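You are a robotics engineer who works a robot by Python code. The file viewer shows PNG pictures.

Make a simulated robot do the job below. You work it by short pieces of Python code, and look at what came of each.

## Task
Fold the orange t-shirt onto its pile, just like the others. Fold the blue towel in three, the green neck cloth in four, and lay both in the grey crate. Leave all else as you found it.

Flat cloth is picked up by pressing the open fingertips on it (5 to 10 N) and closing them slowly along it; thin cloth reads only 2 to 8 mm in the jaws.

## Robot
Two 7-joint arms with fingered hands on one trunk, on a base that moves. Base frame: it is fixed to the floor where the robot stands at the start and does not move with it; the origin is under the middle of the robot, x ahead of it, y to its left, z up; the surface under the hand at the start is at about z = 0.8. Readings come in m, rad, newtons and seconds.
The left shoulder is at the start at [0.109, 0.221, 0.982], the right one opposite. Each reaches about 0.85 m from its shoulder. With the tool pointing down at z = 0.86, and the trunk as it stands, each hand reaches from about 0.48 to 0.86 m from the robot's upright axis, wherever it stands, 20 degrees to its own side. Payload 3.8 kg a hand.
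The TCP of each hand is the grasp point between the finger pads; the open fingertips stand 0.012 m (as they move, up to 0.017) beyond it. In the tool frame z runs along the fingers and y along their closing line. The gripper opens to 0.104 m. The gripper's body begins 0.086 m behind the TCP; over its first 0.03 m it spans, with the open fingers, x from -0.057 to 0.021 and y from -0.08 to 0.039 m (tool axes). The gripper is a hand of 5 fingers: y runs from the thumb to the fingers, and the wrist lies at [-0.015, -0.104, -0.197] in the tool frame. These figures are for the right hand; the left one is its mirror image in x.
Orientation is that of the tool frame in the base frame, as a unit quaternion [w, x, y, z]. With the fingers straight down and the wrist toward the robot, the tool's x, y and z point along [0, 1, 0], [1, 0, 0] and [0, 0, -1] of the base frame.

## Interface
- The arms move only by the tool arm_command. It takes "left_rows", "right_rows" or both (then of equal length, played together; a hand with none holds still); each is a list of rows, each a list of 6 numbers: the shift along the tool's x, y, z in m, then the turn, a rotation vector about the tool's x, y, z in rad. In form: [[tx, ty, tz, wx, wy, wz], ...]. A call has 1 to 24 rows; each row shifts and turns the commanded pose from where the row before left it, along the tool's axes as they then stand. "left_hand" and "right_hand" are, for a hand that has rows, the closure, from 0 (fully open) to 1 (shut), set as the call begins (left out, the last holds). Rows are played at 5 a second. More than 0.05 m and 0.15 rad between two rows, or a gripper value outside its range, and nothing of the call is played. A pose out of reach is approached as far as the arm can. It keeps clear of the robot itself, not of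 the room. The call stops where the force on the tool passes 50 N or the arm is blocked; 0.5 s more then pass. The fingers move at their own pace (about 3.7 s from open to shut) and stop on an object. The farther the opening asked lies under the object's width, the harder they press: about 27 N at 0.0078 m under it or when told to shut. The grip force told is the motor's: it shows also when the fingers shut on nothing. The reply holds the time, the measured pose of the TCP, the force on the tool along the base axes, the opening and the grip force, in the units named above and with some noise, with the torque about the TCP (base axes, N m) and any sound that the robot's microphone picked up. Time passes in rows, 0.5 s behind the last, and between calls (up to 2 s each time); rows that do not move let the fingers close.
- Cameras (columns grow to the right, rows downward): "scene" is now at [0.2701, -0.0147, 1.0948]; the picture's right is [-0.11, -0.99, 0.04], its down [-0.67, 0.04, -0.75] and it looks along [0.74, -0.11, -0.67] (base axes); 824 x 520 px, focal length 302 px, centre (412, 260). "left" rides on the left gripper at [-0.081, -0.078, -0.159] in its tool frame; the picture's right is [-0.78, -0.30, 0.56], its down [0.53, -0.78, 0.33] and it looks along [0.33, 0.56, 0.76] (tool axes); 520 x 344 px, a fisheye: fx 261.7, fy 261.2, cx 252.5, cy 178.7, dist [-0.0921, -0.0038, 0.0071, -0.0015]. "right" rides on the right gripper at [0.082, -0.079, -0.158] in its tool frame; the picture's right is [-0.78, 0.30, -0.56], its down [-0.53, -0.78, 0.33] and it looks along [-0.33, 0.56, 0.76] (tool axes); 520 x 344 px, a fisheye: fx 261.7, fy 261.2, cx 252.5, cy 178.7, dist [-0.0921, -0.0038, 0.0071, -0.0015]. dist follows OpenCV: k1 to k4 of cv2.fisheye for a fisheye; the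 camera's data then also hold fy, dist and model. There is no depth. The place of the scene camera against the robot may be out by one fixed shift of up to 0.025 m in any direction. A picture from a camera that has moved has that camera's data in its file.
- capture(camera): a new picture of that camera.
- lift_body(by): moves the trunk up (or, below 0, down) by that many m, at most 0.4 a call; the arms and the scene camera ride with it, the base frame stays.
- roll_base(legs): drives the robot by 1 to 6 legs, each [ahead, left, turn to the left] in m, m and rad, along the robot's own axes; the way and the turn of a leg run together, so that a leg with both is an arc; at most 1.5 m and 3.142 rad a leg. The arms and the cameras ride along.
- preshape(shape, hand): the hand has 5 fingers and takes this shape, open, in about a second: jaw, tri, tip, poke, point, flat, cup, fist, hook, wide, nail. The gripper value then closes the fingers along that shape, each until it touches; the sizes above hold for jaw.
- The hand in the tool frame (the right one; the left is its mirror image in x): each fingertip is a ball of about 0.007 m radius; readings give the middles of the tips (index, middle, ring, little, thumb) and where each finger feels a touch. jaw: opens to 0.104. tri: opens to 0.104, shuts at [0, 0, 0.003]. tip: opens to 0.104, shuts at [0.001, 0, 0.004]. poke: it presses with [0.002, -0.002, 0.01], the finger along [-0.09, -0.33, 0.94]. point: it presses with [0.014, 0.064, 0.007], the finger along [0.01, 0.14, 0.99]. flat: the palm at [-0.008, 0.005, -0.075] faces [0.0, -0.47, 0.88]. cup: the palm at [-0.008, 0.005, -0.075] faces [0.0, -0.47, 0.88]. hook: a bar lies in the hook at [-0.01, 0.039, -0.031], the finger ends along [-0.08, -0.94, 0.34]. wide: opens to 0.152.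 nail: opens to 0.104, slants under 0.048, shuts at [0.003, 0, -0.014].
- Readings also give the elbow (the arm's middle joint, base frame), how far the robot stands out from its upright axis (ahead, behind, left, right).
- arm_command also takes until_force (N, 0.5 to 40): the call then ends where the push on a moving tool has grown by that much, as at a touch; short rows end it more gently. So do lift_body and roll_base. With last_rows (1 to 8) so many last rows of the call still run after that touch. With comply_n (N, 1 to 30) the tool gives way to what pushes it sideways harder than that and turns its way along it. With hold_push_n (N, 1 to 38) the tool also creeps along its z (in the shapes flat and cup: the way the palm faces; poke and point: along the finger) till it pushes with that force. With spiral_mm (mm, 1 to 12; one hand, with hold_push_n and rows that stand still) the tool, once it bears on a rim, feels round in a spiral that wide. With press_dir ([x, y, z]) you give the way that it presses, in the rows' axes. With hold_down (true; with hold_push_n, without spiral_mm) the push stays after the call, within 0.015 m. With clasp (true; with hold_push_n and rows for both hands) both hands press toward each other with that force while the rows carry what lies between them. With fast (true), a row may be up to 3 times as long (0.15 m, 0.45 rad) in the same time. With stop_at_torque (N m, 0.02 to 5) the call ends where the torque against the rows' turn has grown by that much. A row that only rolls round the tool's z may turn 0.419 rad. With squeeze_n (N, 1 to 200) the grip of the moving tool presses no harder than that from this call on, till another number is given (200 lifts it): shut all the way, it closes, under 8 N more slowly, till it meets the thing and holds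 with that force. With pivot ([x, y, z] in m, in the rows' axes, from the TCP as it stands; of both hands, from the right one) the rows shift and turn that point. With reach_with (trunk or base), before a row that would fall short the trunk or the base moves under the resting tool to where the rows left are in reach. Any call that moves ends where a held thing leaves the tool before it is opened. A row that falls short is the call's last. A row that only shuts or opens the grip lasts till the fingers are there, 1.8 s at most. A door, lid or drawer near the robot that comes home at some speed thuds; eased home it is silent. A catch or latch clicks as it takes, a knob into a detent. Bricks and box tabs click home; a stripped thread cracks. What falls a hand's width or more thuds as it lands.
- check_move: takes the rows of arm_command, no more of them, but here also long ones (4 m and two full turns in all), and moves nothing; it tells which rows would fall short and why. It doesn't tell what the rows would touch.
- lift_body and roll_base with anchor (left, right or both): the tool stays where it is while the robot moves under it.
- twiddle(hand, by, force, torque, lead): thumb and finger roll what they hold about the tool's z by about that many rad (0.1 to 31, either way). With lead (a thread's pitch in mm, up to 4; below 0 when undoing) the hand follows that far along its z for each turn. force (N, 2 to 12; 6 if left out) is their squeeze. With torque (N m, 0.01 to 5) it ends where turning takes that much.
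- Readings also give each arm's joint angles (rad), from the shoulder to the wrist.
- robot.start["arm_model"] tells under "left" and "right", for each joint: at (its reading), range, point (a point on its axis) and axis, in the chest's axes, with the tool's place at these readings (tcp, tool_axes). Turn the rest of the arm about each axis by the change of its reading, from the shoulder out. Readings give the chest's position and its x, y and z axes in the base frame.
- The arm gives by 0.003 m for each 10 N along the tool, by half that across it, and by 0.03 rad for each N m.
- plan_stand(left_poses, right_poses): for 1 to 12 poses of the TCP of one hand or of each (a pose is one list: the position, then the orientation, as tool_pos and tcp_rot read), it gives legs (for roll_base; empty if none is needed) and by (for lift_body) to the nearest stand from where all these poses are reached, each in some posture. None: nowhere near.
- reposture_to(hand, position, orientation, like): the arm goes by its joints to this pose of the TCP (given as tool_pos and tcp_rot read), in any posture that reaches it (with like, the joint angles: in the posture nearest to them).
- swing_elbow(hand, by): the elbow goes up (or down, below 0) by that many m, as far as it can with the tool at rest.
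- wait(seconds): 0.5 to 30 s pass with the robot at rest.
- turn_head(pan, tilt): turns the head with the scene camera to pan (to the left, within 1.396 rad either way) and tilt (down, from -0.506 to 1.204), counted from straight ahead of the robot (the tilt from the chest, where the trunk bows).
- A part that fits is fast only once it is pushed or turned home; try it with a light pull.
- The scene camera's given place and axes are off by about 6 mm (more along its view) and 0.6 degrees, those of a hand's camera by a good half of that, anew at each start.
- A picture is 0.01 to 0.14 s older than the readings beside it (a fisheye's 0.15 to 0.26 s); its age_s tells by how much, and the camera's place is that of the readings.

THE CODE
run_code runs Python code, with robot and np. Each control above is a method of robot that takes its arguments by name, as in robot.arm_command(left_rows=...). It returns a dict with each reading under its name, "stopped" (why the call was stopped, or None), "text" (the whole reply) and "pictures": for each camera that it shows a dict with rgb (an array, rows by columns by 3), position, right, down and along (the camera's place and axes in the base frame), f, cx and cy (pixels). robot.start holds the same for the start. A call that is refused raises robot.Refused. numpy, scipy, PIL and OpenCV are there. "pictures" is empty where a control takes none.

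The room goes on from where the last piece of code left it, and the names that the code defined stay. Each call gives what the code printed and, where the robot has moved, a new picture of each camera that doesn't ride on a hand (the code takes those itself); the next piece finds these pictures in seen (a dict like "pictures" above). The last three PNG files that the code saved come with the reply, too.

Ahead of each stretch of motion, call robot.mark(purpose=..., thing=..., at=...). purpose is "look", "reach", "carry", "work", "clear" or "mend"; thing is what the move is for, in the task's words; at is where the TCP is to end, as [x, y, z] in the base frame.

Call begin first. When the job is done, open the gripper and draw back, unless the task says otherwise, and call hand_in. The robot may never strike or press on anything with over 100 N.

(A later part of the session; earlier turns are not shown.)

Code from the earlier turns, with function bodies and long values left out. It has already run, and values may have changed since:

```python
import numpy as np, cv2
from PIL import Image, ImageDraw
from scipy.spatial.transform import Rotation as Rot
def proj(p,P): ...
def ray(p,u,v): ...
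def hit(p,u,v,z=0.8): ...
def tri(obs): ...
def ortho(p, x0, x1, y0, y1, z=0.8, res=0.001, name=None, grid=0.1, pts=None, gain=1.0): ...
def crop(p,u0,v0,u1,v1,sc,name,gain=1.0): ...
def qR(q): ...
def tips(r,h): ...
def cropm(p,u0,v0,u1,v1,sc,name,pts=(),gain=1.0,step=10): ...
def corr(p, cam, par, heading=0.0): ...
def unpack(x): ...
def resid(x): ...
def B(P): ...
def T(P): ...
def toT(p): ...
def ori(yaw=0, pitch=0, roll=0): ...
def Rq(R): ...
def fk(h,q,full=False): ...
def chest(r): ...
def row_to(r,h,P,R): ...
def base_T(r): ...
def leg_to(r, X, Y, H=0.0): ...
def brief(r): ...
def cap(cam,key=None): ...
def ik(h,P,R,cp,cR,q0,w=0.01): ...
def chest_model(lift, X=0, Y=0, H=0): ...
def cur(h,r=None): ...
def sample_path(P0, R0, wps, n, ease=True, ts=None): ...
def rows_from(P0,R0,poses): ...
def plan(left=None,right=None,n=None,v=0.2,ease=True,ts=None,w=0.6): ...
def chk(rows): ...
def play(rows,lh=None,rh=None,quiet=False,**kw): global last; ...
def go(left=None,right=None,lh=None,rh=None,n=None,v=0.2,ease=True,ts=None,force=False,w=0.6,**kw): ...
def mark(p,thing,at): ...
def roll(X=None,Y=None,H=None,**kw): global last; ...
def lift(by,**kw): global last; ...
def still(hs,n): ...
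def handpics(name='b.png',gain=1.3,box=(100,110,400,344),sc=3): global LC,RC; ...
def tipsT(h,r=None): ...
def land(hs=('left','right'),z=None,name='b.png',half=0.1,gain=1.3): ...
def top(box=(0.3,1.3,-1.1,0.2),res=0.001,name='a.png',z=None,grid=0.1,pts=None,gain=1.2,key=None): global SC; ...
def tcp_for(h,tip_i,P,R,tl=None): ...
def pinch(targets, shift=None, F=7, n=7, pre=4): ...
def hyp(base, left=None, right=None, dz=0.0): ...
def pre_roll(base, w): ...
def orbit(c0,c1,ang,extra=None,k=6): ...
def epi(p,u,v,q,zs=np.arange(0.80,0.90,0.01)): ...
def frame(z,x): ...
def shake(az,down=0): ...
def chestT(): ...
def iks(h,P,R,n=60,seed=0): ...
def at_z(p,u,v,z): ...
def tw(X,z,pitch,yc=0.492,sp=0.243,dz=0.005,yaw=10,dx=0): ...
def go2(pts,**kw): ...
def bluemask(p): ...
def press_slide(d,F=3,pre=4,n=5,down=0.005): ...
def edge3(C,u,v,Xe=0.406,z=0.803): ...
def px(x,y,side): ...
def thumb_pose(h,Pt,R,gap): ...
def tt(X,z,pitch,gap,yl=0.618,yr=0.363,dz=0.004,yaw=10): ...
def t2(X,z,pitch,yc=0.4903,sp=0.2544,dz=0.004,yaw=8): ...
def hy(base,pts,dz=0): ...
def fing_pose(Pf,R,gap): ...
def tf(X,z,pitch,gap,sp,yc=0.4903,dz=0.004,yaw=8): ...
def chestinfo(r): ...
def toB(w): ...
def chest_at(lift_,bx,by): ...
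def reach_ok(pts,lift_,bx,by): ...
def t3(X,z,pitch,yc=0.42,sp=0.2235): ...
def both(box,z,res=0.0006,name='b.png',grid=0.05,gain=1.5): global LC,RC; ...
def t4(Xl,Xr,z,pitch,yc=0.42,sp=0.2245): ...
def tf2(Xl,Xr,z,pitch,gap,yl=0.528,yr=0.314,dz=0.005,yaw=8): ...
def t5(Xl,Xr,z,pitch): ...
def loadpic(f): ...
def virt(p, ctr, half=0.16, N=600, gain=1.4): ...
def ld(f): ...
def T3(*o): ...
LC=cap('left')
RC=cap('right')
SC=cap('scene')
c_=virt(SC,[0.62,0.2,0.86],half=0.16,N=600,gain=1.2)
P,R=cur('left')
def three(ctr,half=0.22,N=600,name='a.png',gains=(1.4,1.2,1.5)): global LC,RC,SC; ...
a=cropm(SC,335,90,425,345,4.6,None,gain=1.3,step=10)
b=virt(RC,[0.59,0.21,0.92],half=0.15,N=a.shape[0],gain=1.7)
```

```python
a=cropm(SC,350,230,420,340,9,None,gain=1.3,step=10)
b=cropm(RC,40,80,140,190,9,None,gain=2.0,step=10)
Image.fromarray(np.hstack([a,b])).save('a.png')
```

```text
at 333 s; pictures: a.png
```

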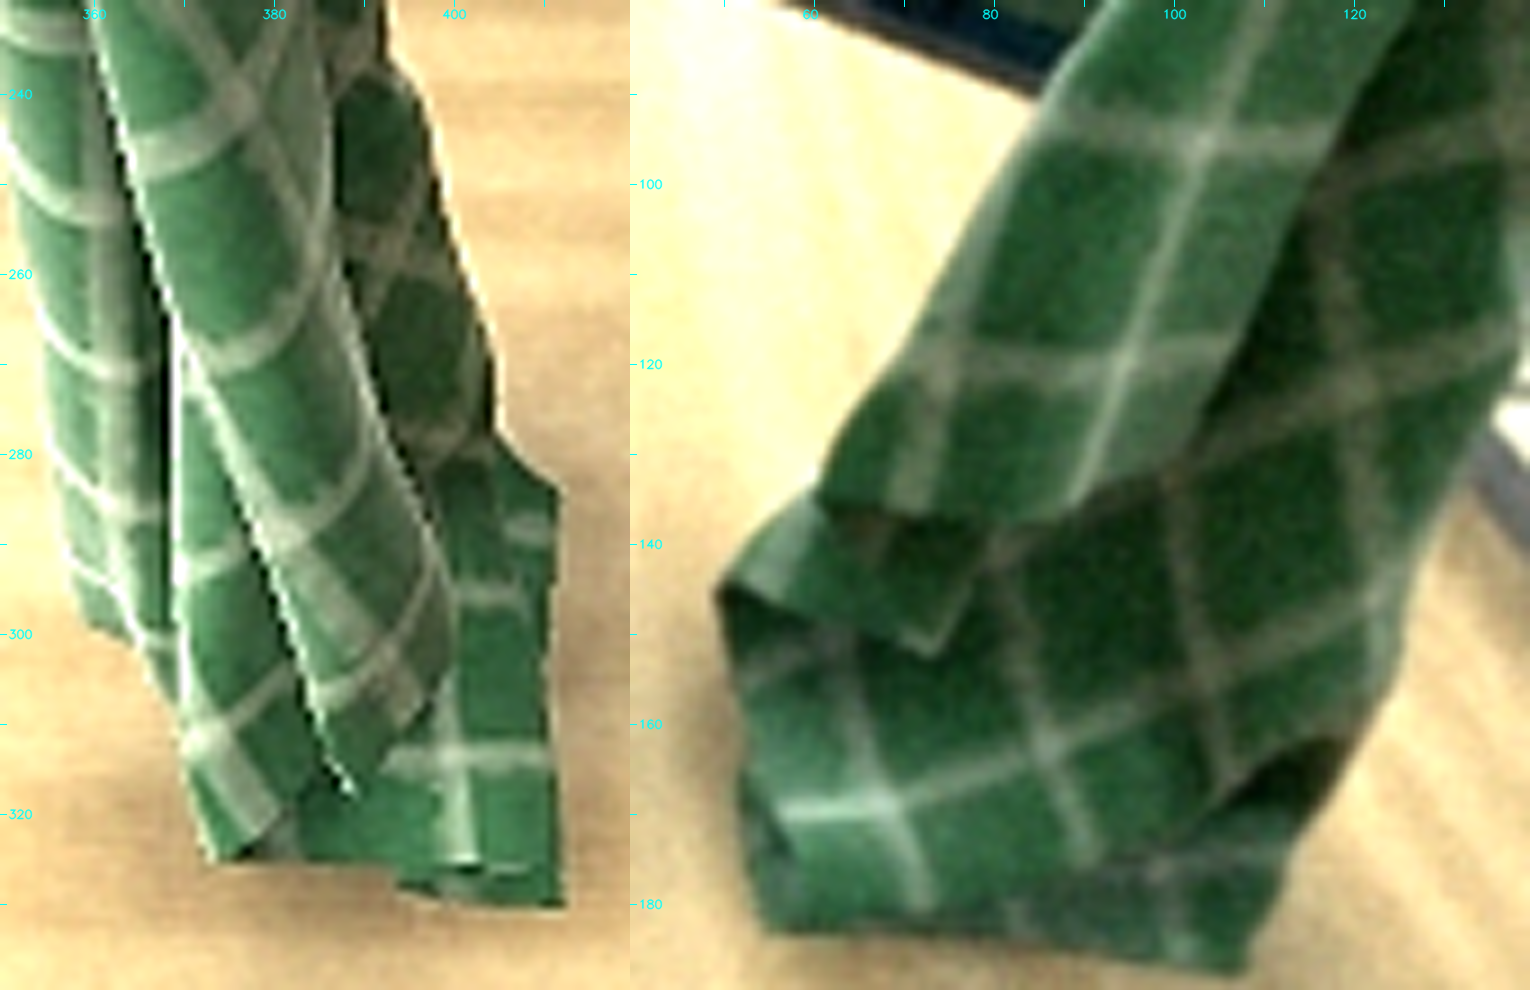

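```python
print('fold bottom',T3((SC,388,318),(RC,60,135)))
print('E1 l2',T3((SC,394,309),(RC,71,136)))
print('x12',T3((SC,391,303),(RC,73,120)))
print('x11',T3((SC,398,293),(RC,94,120)))
print('E1 l1',T3((SC,399.5,302),(RC,89,136)))
print('x21',T3((SC,390,275),(RC,103,96)))
print('x22',T3((SC,381,289),(RC,86,93)))
print('2nd pleat left',T3((SC,373,325),(RC,49,145)))
print('bottom near',T3((SC,412,330),(RC,55,183)),'bottom far',T3((SC,411,284),(RC,108,187)))
print('body x',T3((SC,399,314),(RC,68,169)),T3((SC,400,295),(RC,85,163)),T3((SC,400,279),(RC,103,155)))
o=np.array(RC['position']);print(o,np.array(SC['position']))
for uv in ((101,130),(107,118),(118,96)):
    d=ray(RC,*uv); print([ (o+d*t).round(3) for t in (0.36,0.38,0.40,0.42)])
```

```text
fold bottom (array([0.5228, 0.2009, 0.8577]), 3.1)
E1 l2 (array([0.5377, 0.1901, 0.8653]), 3.6)
x12 (array([0.5325, 0.1944, 0.8887]), 2.5)
x11 (array([0.5539, 0.1801, 0.9004]), 7.1)
E1 l1 (array([0.5551, 0.1777, 0.8751]), 8.5)
x21 (array([0.5599, 0.1938, 0.9357]), 4.1)
x22 (array([0.5366, 0.2084, 0.9271]), 3.8)
2nd pleat left (array([0.5253, 0.2322, 0.8223]), 1.2)
bottom near (array([0.5262, 0.1583, 0.8041]), 1.8) bottom far (array([0.6369, 0.1602, 0.8067]), 2.0)
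body x (array([0.5561, 0.1839, 0.8143]), 1.9) (array([0.5865, 0.1827, 0.832 ]), 0.6) (array([0.6134, 0.1824, 0.852 ]), 1.6)
[ 0.3755 -0.1282  1.0171] [0.2323 0.1569 1.3265]
[array([0.568, 0.154, 0.904]), array([0.579, 0.17 , 0.898]), array([0.59 , 0.185, 0.892]), array([0.601, 0.201, 0.886])]
[array([0.571, 0.159, 0.922]), array([0.582, 0.175, 0.916]), array([0.593, 0.191, 0.911]), array([0.603, 0.207, 0.906])]
[array([0.573, 0.166, 0.954]), array([0.584, 0.182, 0.95 ]), array([0.595, 0.199, 0.947]), array([0.606, 0.215, 0.943])]
at 333 s; pictures: none, as the robot has not moved
```

```python
mark('reach','green neck cloth',[0.585,0.18,0.905])
RCa=RC; SCa=SC
go(right=[([0.59,0.04,0.94],ori(68,35,0)),([0.612,0.128,0.912],ori(88,28,0))],rh=1-0.032/0.104,v=0.15)
print(tipsT('right'))
RC=cap('right');SC=cap('scene')
cropm(RC,60,60,360,344,4,'b.png',gain=1.8,step=10)
```

```text
t 335.8 stopped: None base [0.1015 0.1696 0.0029] chest [0.0848 0.1715 1.2388] bow 0.057 trunk [-0.31, 0.147]
  left [0.61   0.2463 1.1904] F [ 0.3261 -0.5419  0.3   ] gap 0.0 grip 27.2 q [0.545, 0.361, -0.162, 2.218, 0.785, -1.159, -0.019]
  right [0.6116 0.1292 0.911 ] F [ 0.2606 -0.2491  0.3   ] gap 0.031 grip 0.0 q [0.651, 0.354, -0.457, 1.269, 1.614, -1.33, -1.309]
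  > right joints allow a turn about the tool's z of: [2.967, -1.745]
[[0.6059 0.152  0.9181]
 [0.6234 0.151  0.9176]
 [0.6396 0.1494 0.9218]
 [0.6549 0.1448 0.9332]
 [0.6107 0.1092 0.8971]]
at 336 s; pictures: scene, b.png
```

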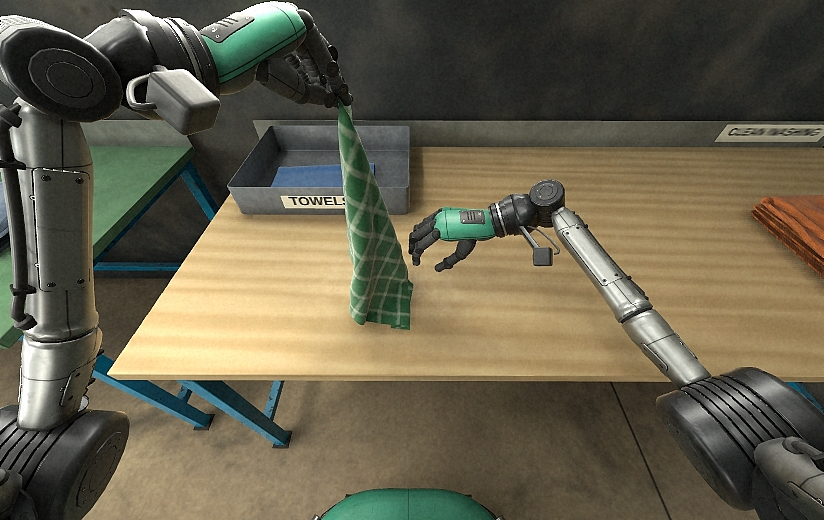

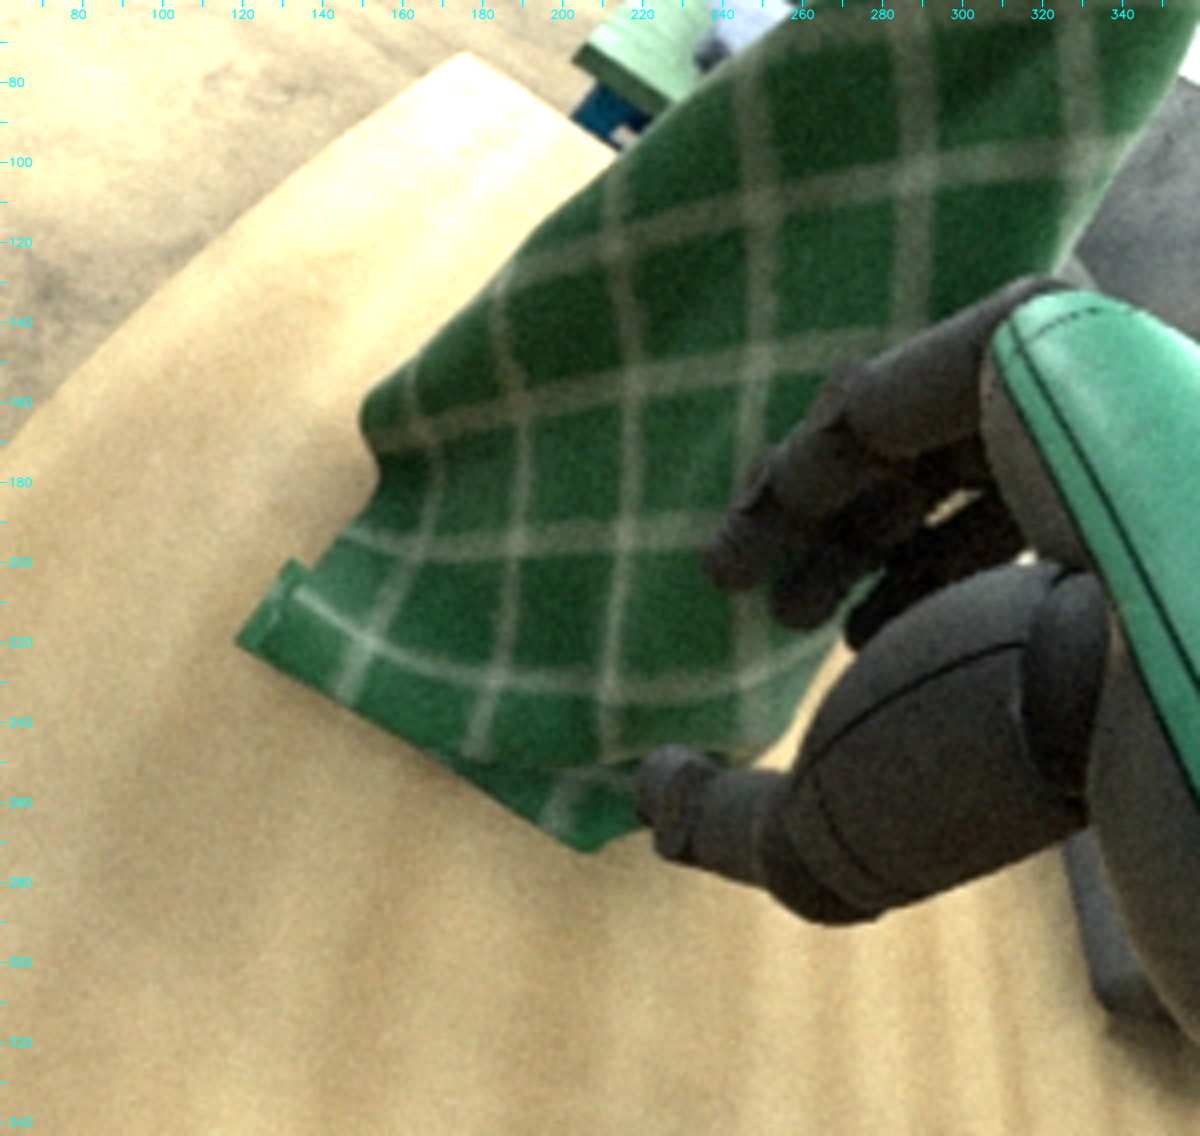

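```python
LC=cap('left');RC=cap('right');SC=cap('scene')
a=cropm(SC,325,90,425,345,4.4,None,gain=1.3,step=10)
b=virt(LC,[0.6,0.23,1.03],half=0.2,N=a.shape[0],gain=1.6)
Image.fromarray(np.hstack([a,b])).save('a.png')
Image.fromarray(np.clip(np.hstack([LC['rgb'],RC['rgb']])*1.6,0,255).astype(np.uint8)).resize((1768,585)).save('b.png')
```

```text
at 336 s; pictures: a.png, b.png
```

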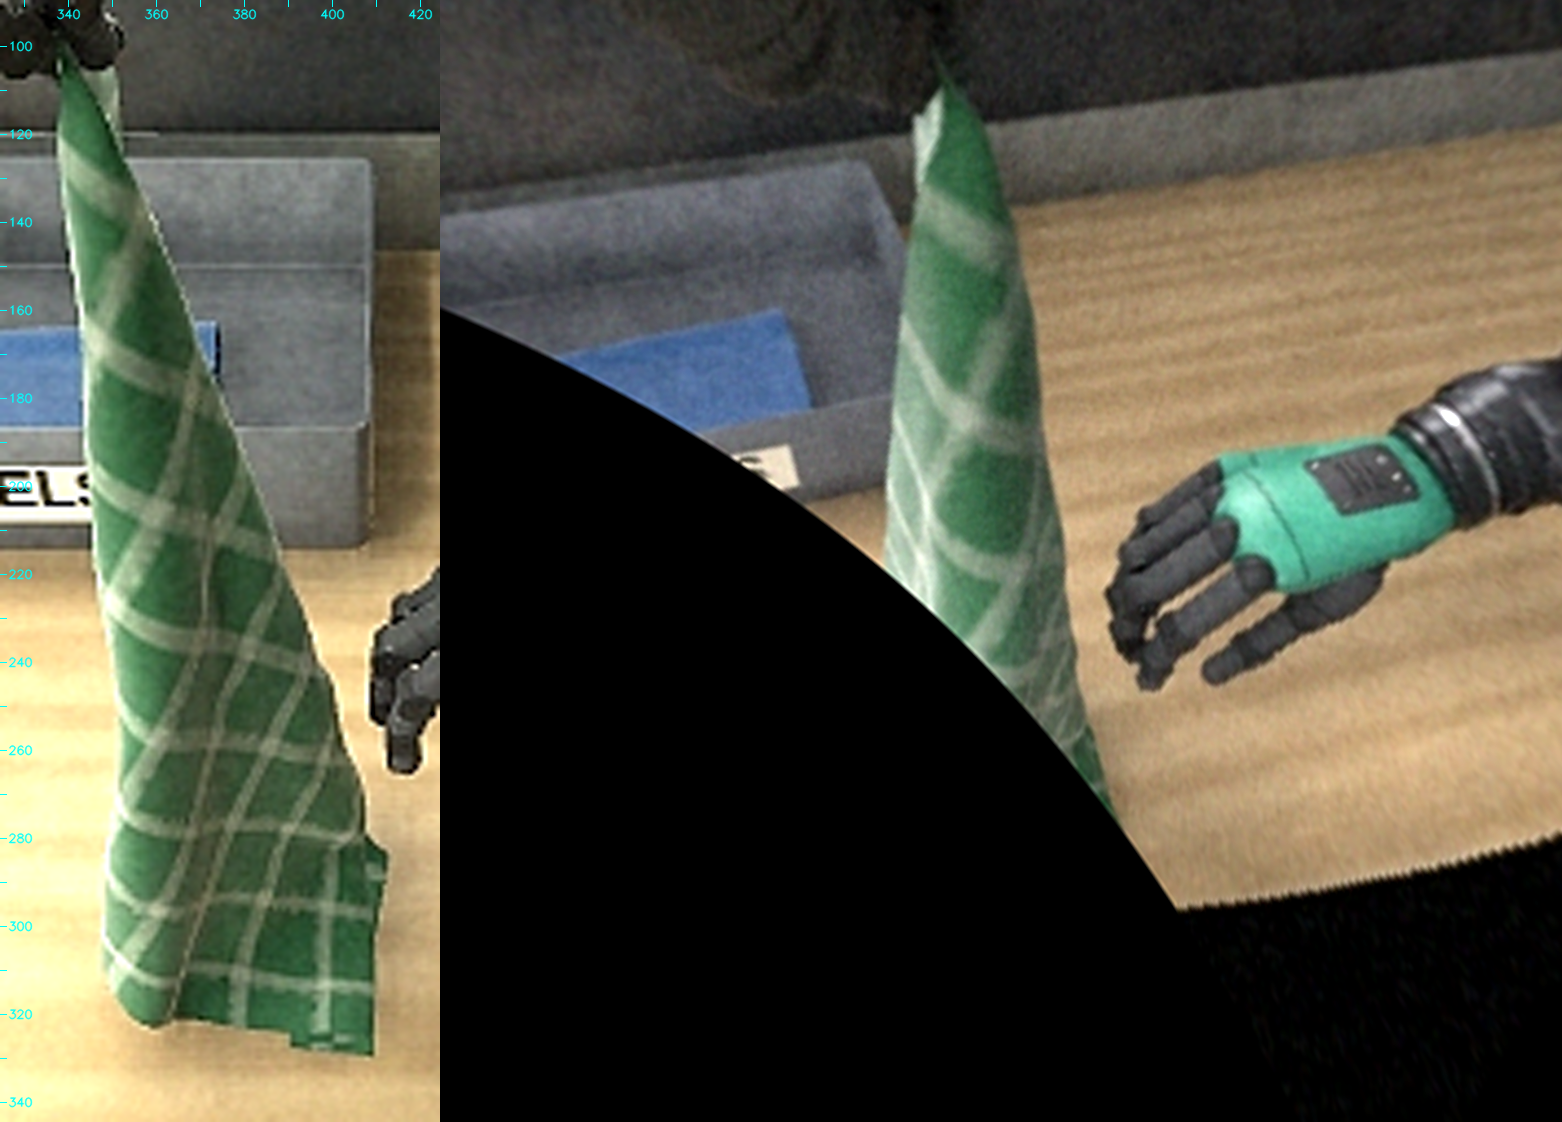

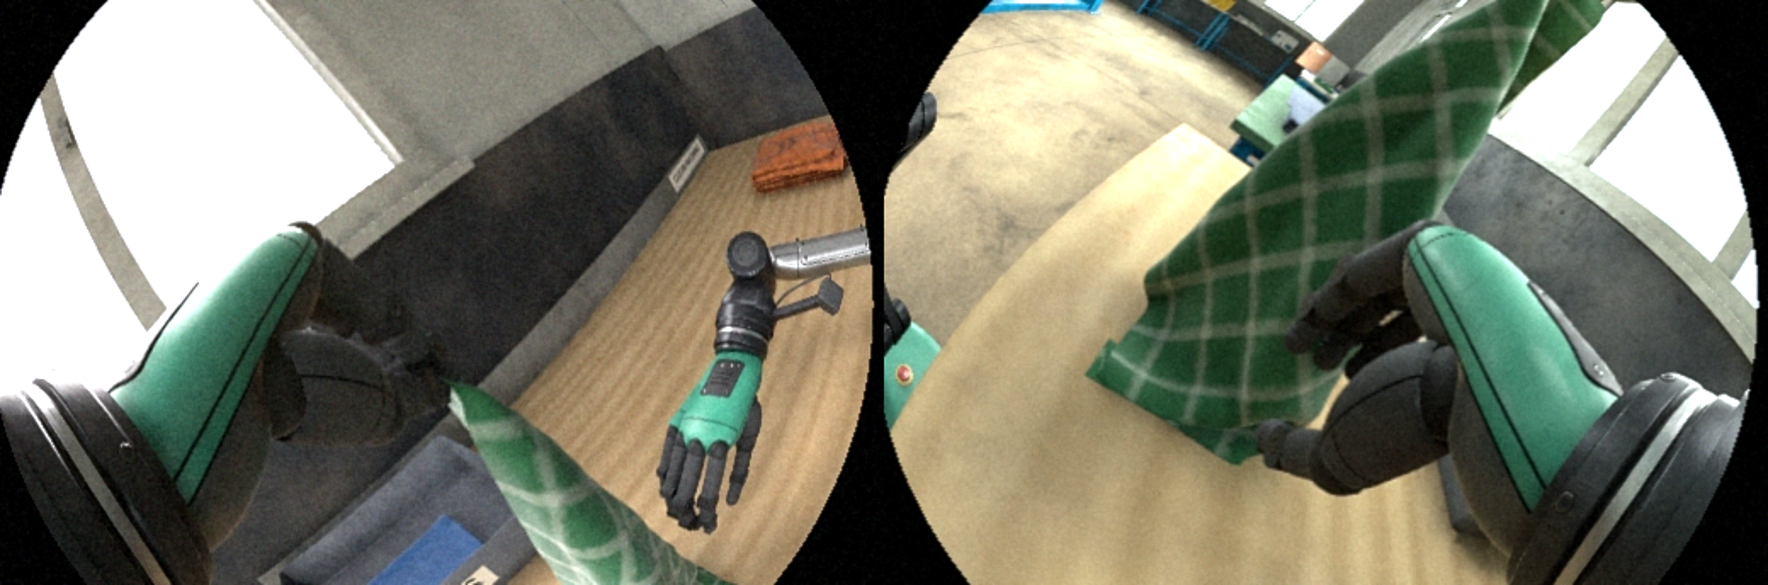

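```python
ims=[]
for k in range(4):
    last=robot.wait(seconds=0.8)
    SC=cap('scene'); RC=cap('right')
    ims.append(np.vstack([cropm(SC,310,90,430,345,3,None,gain=1.3,step=20),virt(RC,[0.6,0.22,0.95],half=0.17,N=360,gain=1.7)]))
Image.fromarray(np.hstack(ims)).save('a.png')
```

```text
at 339 s; pictures: scene, a.png
```

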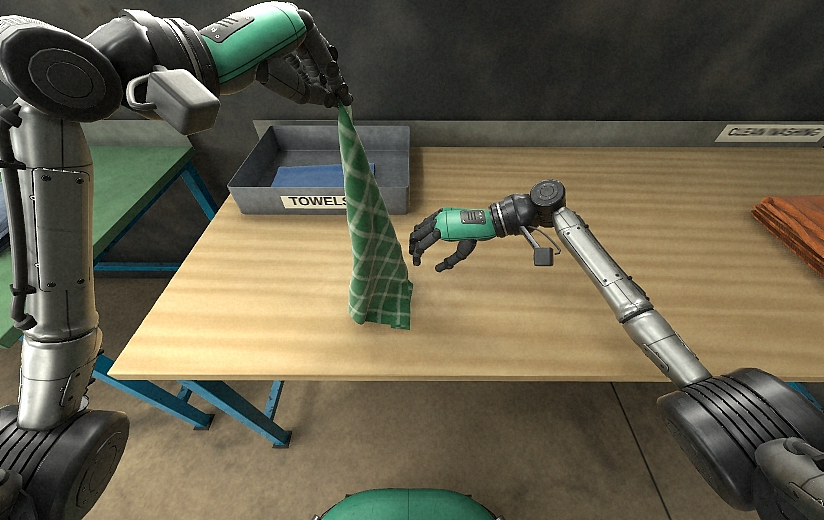

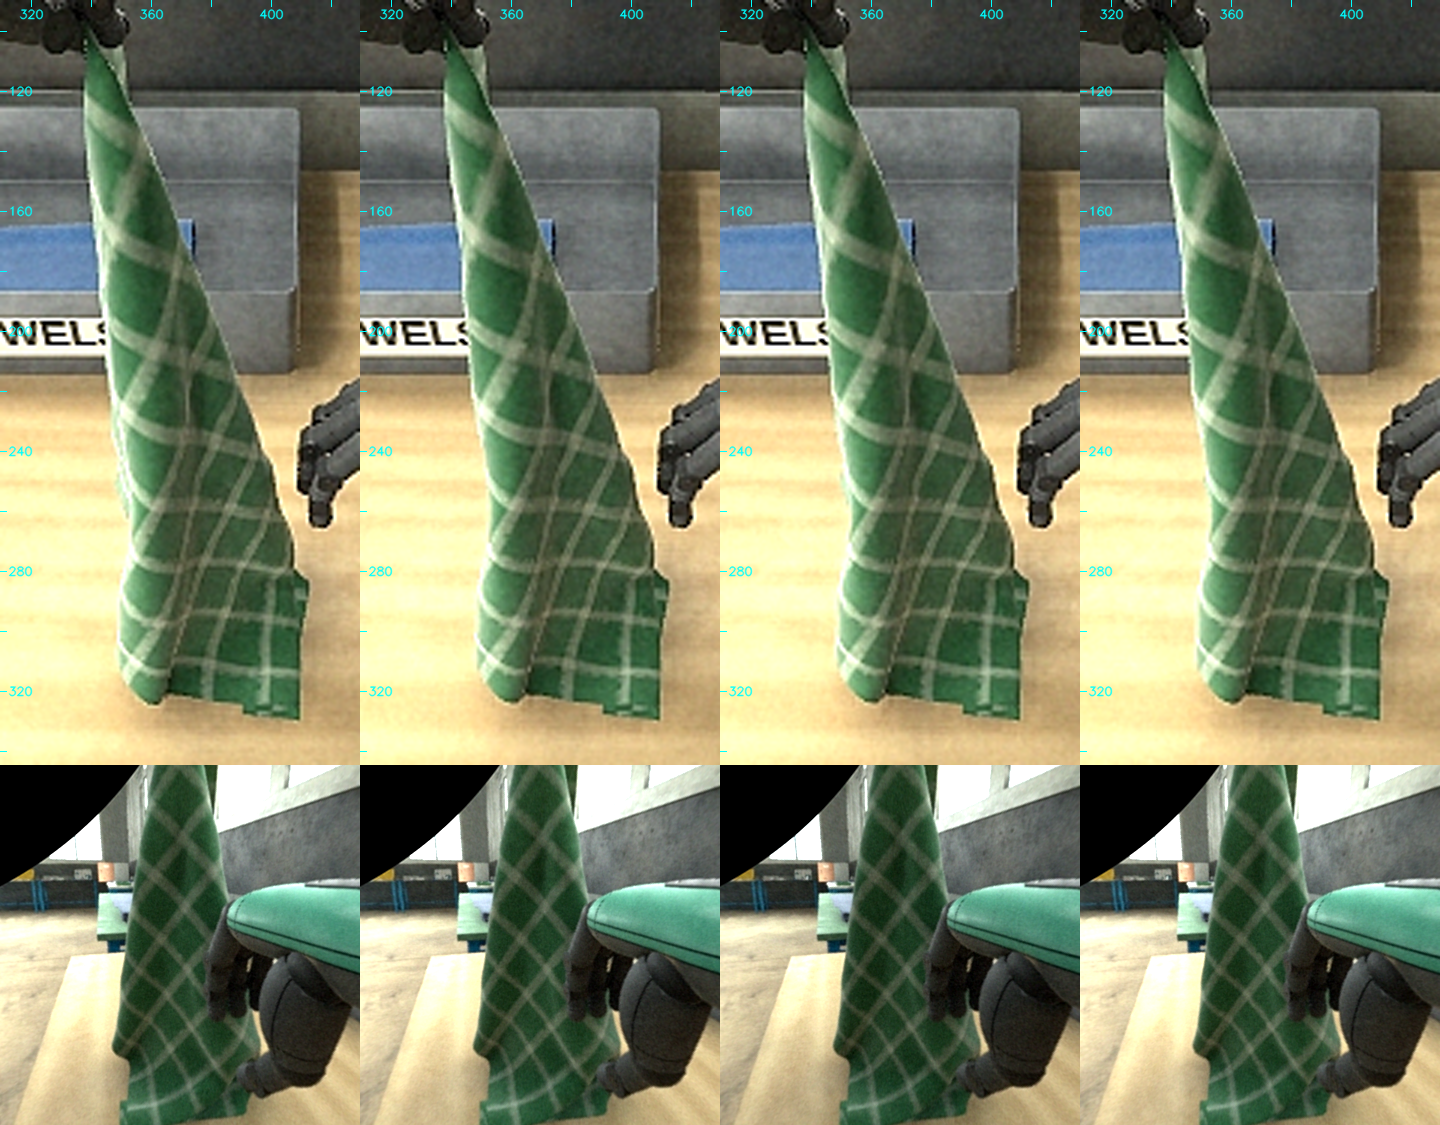

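```python
for P_,y_,p_ in [([0.54,0.2,1.32],-110,55),([0.52,0.2,1.32],-130,55),([0.50,0.22,1.32],-145,55),([0.50,0.22,1.32],-145,70),([0.48,0.25,1.32],-160,70),([0.48,0.25,1.32],-175,70),([0.50,0.30,1.32],-160,80)]:
    Wl=[([0.58,0.23,1.30],ori(-60,50,0)),(P_,ori(y_,p_,0))]
    rows=plan(Wl,None,v=0.15,w=0.7); print(P_,y_,p_,len(rows['left']),chk(rows)[:260])
```

```text
[0.54, 0.2, 1.32] -110 55 13 every row is in reach
[0.52, 0.2, 1.32] -130 55 16 every row is in reach
[0.5, 0.22, 1.32] -145 55 18 every row is in reach
[0.5, 0.22, 1.32] -145 70 18 every row is in reach
[0.48, 0.25, 1.32] -160 70 20 left hand would fall short: row 20 (row 20: joint 5, 6 at its end (1 is at the shoulder); short by 0.003 m and 0.052 rad; the last pose is in reach with the trunk moved by -0.05 m; with reach_with the robot looks for a place from which the rows are in reach)
[0.48, 0.25, 1.32] -175 70 23 left hand would fall short: row 19, 20, 21, 22, 23 (row 19: joint 5, 6 at its end (1 is at the shoulder); short by 0.004 m and 0.105 rad; the last pose is in reach with the trunk moved by -0.15 m; with reach_with the robot looks for a place from which the rows
[0.5, 0.3, 1.32] -160 80 21 left hand would fall short: row 20, 21 (row 20: joint 5, 6 at its end (1 is at the shoulder); short by 0.007 m and 0.07 rad; the last pose is in reach with the trunk moved by -0.05 m; with reach_with the robot looks for a place from which the rows are in reach
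at 339 s; pictures: scene
```

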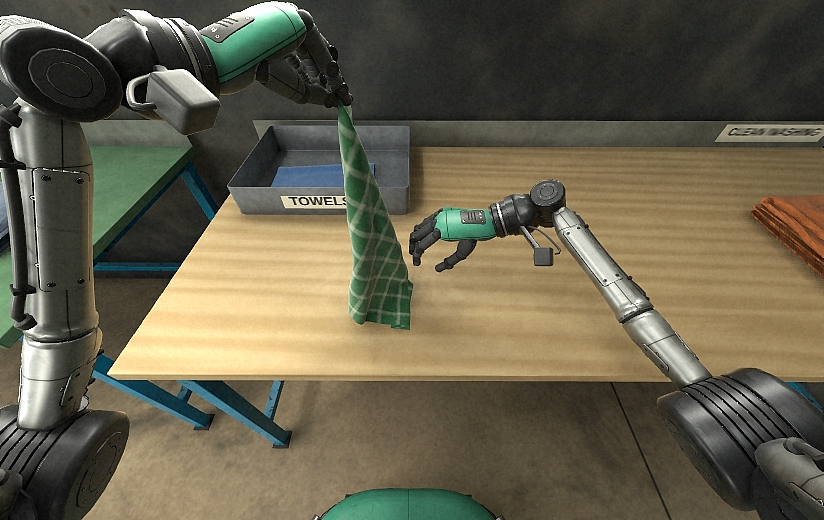

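```python
mark('work','green neck cloth',[0.53,0.25,1.325])
Wl=[([0.585,0.235,1.30],ori(-58,50,0)),([0.53,0.25,1.325],ori(-140,58,0))]
Wr=[([0.59,0.07,0.96],ori(80,36,0)),([0.57,0.07,1.0],ori(72,48,0))]
go(Wl,Wr,v=0.13,w=0.5)
ims=[]
for k in range(5):
    if k: last=robot.wait(seconds=0.6)
    SC=cap('scene'); RC=cap('right')
    ims.append(np.vstack([virt(SC,[0.53,0.25,1.0],half=0.2,N=360,gain=1.3),virt(RC,[0.53,0.25,1.0],half=0.2,N=360,gain=1.7)]))
Image.fromarray(np.hstack(ims)).save('a.png')
```

```text
t 344.7 stopped: None base [0.1015 0.1696 0.0029] chest [0.0849 0.1712 1.2386] bow 0.057 trunk [-0.31, 0.147]
  left [0.5291 0.2513 1.3249] F [0.8783 0.1963 0.2   ] gap 0.0 grip 26.8 q [1.517, 0.318, -0.831, 0.82, 2.861, -2.007, -1.065]
  right [0.5704 0.0697 0.9999] F [0.3467 0.2824 0.    ] gap 0.031 grip 0.1 q [0.232, 0.473, -0.089, 1.752, 1.838, -1.141, -1.203]
  > left joints allow a turn about the tool's z of: [0.0, -3.142]
  > right joints allow a turn about the tool's z of: [2.618, -2.269]
at 347 s; pictures: scene, a.png
```

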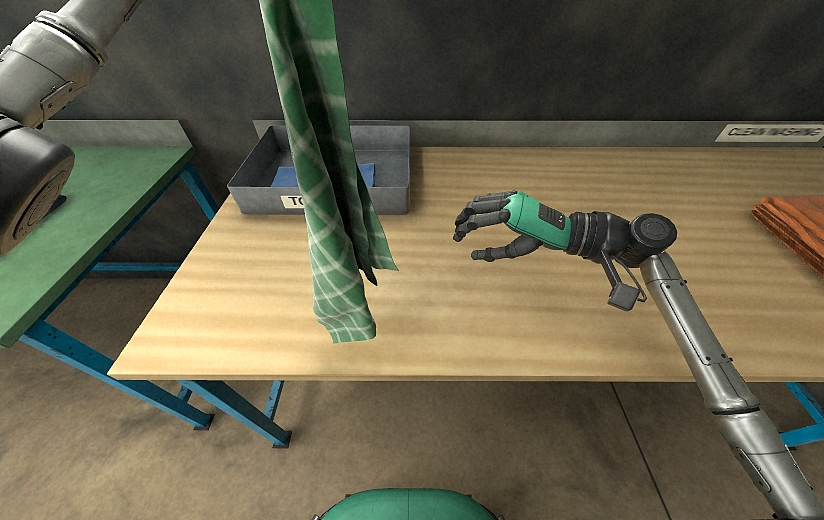

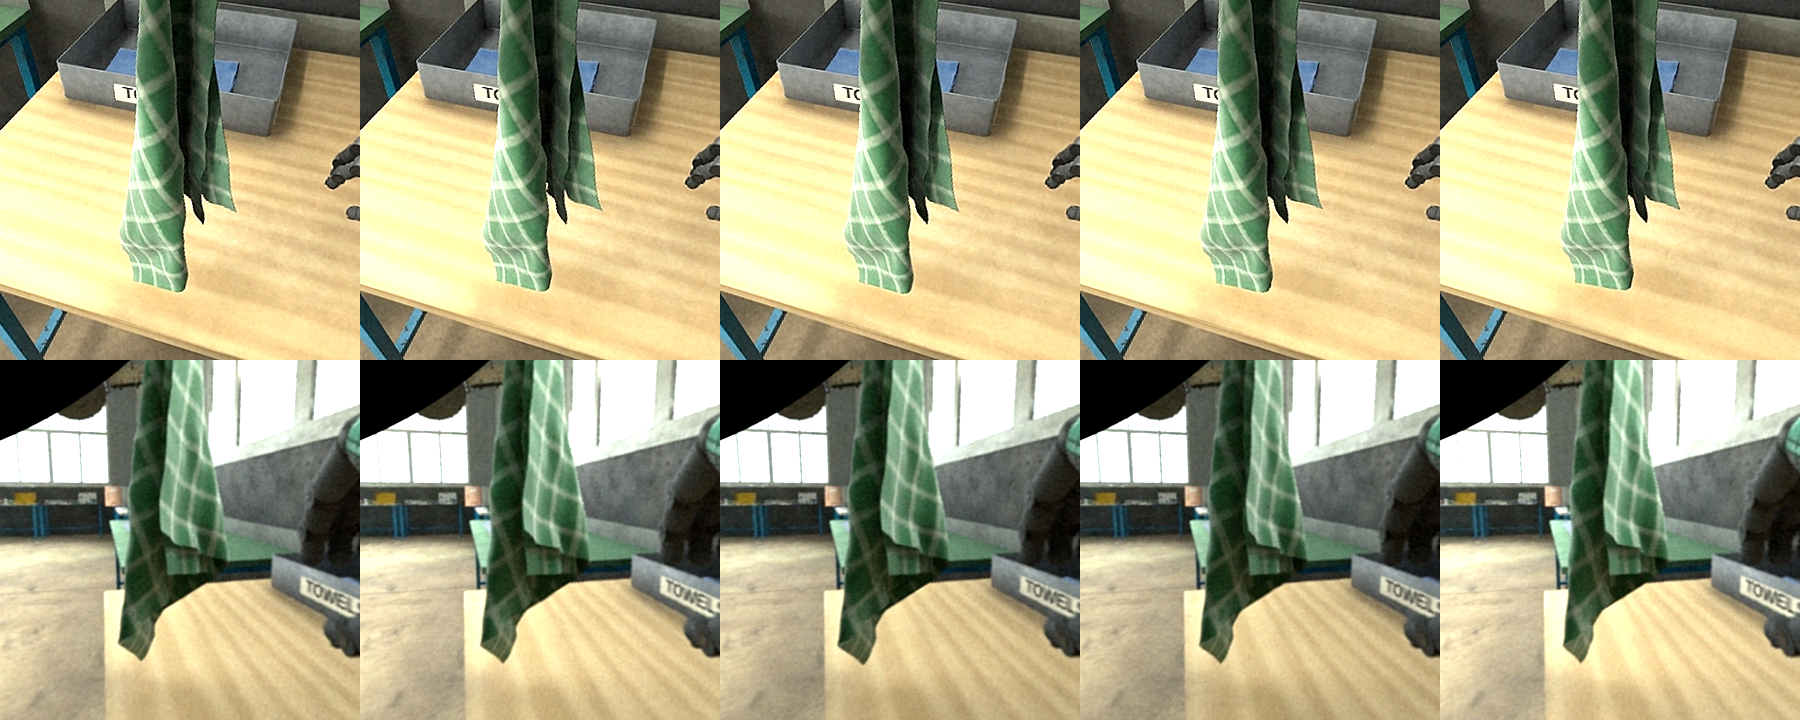

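```python
SC=cap('scene'); RC=cap('right')
a=cropm(SC,300,130,420,300,6,None,gain=1.4,step=10)
uv=proj(RC,[0.56,0.2,1.0]);print(uv)
b=cropm(RC,50,40,220,210,6,None,gain=1.8,step=10)
Image.fromarray(np.hstack([a,b])).save('a.png')
```

```text
[187.6719 154.1837]
at 347 s; pictures: a.png
```

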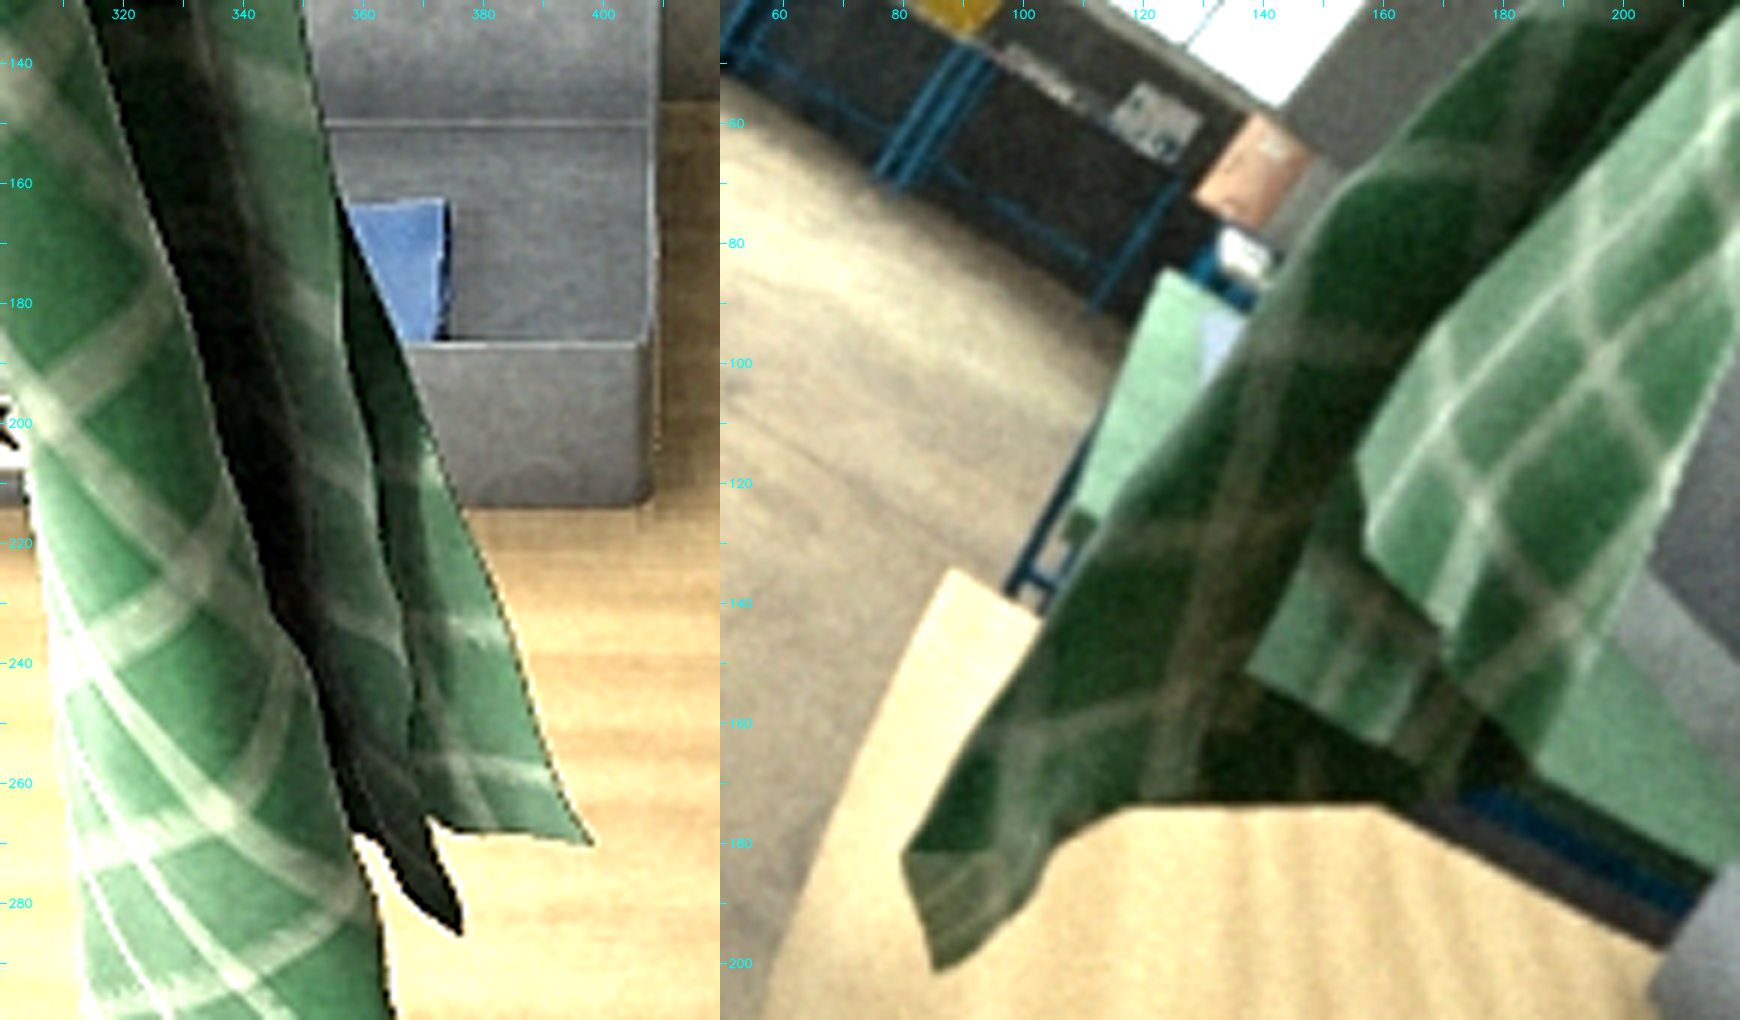

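```python
Bc=T3((SC,398,270),(RC,156,115));print('outer',Bc)
e1=T3((SC,381,268),(RC,157.5,129));print('bottom l1',e1)
e2=T3((SC,391,259),(RC,169,94));print('side l1',e2)
x11=T3((SC,375,257),(RC,171,107));print('x11',x11)
print('side l2',T3((SC,384,234),(RC,194,70)),'x21',T3((SC,372,233),(RC,194,84)))
print('inner',T3((SC,376,285),(RC,138,151)))
print('tip',T3((SC,374,338),(RC,80,182)))
n_=np.cross(e1[0]-Bc[0],e2[0]-Bc[0]);print(n_/np.linalg.norm(n_))
```

```text
outer (array([0.4962, 0.1769, 1.019 ]), 2.9)
bottom l1 (array([0.5119, 0.2021, 1.0045]), 2.4)
side l1 (array([0.4961, 0.1849, 1.0418]), 3.4)
x11 (array([0.5109, 0.2077, 1.0306]), 3.7)
side l2 (array([0.5044, 0.192 , 1.0765]), 2.3) x21 (array([0.5181, 0.2089, 1.0658]), 2.5)
inner (array([0.5082, 0.2121, 0.9701]), 2.4)
tip (array([0.4601, 0.2183, 0.898 ]), 2.3)
[ 0.8767 -0.4526  0.1627]
at 347 s; pictures: none, as the robot has not moved
```

```python
def fromyz(y,z):
    y=np.array(y,float);y/=np.linalg.norm(y);z=np.array(z,float);z-=y*np.dot(y,z);z/=np.linalg.norm(z)
    return Rot.from_matrix(np.array([np.cross(y,z),y,z]).T)
Pp=np.array([0.505,0.195,1.025])
for yy,zz in (([0.88,-0.42,0.16],[0.42,0.8,-0.45]),([0.92,-0.3,0.2],[0.35,0.8,-0.5]),([0.95,-0.2,0.2],[0.3,0.8,-0.55])):
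    Rg=fromyz(yy,zz); ez=Rg.apply([0,0,1])
    Wr=[(Pp-ez*0.06,Rg),(Pp-ez*0.003,Rg)]
    rows=plan(None,Wr,v=0.15,w=0.7); print(Rg.as_matrix().round(2).T,len(rows['right']),chk(rows)[:300])
```

```text
[[ 0.06  0.46  0.88]
 [ 0.89 -0.43  0.16]
 [ 0.45  0.78 -0.44]] 16 right hand would fall short: row 10, 11, 12, 13 (row 10: joint 4 at its end (1 is at the shoulder); short by 0.005 m and 0.07 rad; another posture of the arm reaches the last pose; with reach_with the robot looks for a place from which the rows are in reach)
[[-0.01  0.53  0.85]
 [ 0.93 -0.3   0.2 ]
 [ 0.36  0.79 -0.49]] 15 right hand would fall short: row 10, 11, 12 (row 10: joint 4 at its end (1 is at the shoulder); short by 0.006 m and 0.07 rad; another posture of the arm reaches the last pose; with reach_with the robot looks for a place from which the rows are in reach)
[[-0.05  0.58  0.81]
 [ 0.96 -0.2   0.2 ]
 [ 0.28  0.79 -0.54]] 15 right hand would fall short: row 11, 12 (row 11: joint 4 at its end (1 is at the shoulder); short by 0.01 m and 0.105 rad; another posture of the arm reaches the last pose; with reach_with the robot looks for a place from which the rows are in reach)
at 347 s; pictures: scene
```

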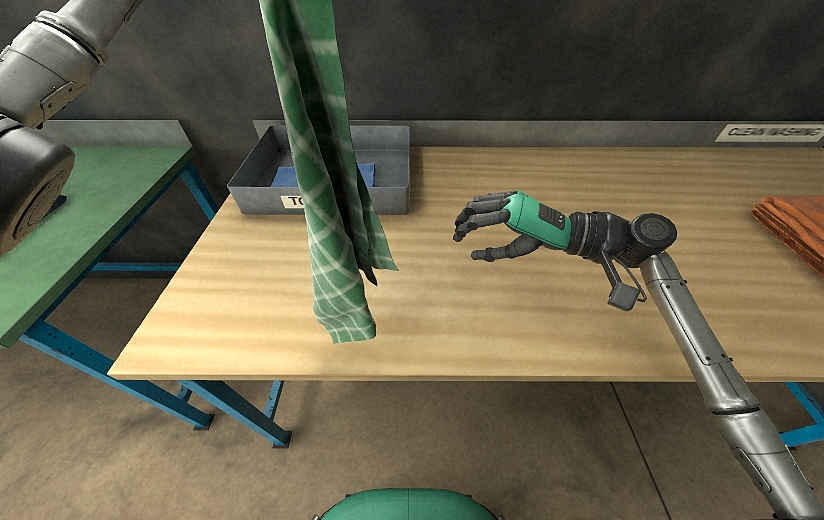

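```python
for yy,zz,d in (([0.92,-0.33,0.16],[0.35,0.88,-0.3],0.04),([0.95,-0.25,0.12],[0.25,0.9,-0.35],0.04),([0.95,-0.25,0.12],[0.25,0.9,-0.45],0.035),([0.97,-0.15,0.1],[0.15,0.9,-0.4],0.04)):
    Rg=fromyz(yy,zz); ez=Rg.apply([0,0,1])
    Wr=[(Pp-ez*d,Rg),(Pp-ez*0.003,Rg)]
    rows=plan(None,Wr[:1],v=0.15,w=0.7); print(Rg.as_matrix().round(2).T.tolist(),len(rows['right']),chk(rows)[:200])
```

```text
[[-0.04, 0.34, 0.94], [0.93, -0.33, 0.16], [0.37, 0.88, -0.3]] 14 every row is in reach
[[-0.02, 0.37, 0.93], [0.96, -0.25, 0.12], [0.28, 0.9, -0.35]] 14 every row is in reach
[[0.0, 0.45, 0.89], [0.96, -0.25, 0.12], [0.28, 0.86, -0.43]] 14 every row is in reach
[[-0.03, 0.41, 0.91], [0.98, -0.15, 0.1], [0.18, 0.9, -0.4]] 13 every row is in reach
at 347 s; pictures: scene
```

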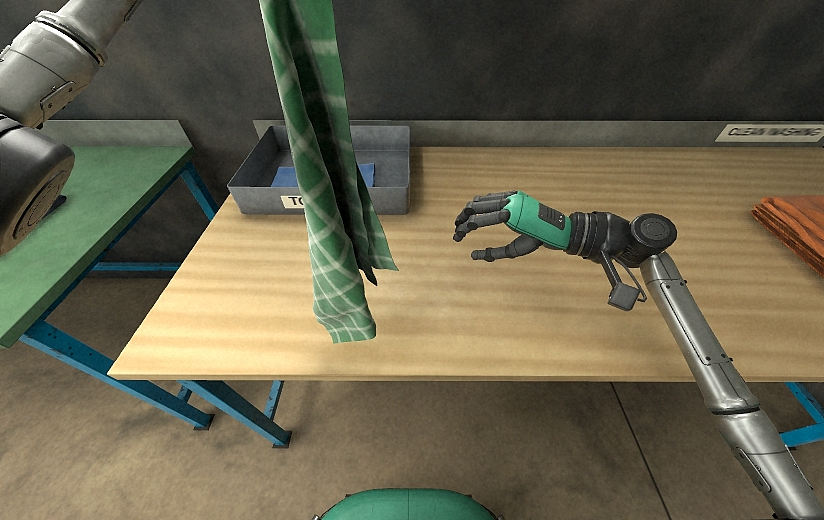

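```python
mark('reach','green neck cloth',Pp)
Rg=fromyz([0.94,-0.29,0.14],[0.3,0.89,-0.36]); ez=Rg.apply([0,0,1])
go(right=[(Pp-ez*0.042,Rg)],v=0.15,w=0.7,rh=1-0.036/0.104)
print(tipsT('right'))
SC=cap('scene'); RC=cap('right')
a=cropm(SC,330,180,470,320,6,None,gain=1.4,step=10,pts=list(tipsT('right'))+[Pp])
b=cropm(RC,150,130,290,270,6,None,gain=1.8,step=10,pts=list(tipsT('right'))+[Pp,Bc[0],e1[0],e2[0],x11[0]])
Image.fromarray(np.hstack([a,b])).save('a.png')
```

```text
t 350.6 stopped: None base [0.1015 0.1696 0.0029] chest [0.0845 0.1715 1.2386] bow 0.057 trunk [-0.31, 0.147]
  left [0.5286 0.2513 1.325 ] F [ 0.8347  0.3915 -0.1   ] gap 0.0 grip 26.5 q [1.517, 0.316, -0.829, 0.82, 2.859, -2.007, -1.065]
  right [0.4916 0.1591 1.0398] F [ 0.163 -0.271 -0.1  ] gap 0.0346 grip 0.0 q [-0.354, 0.084, -0.255, 2.464, 0.431, -0.737, 0.81]
  > right joints allow a turn about the tool's z of: [0.175, -5.411]
[[0.5168 0.1575 1.0472]
 [0.517  0.1511 1.0322]
 [0.5169 0.1412 1.0189]
 [0.5137 0.1238 1.0084]
 [0.4687 0.1696 1.0351]]
at 351 s; pictures: scene, a.png
```

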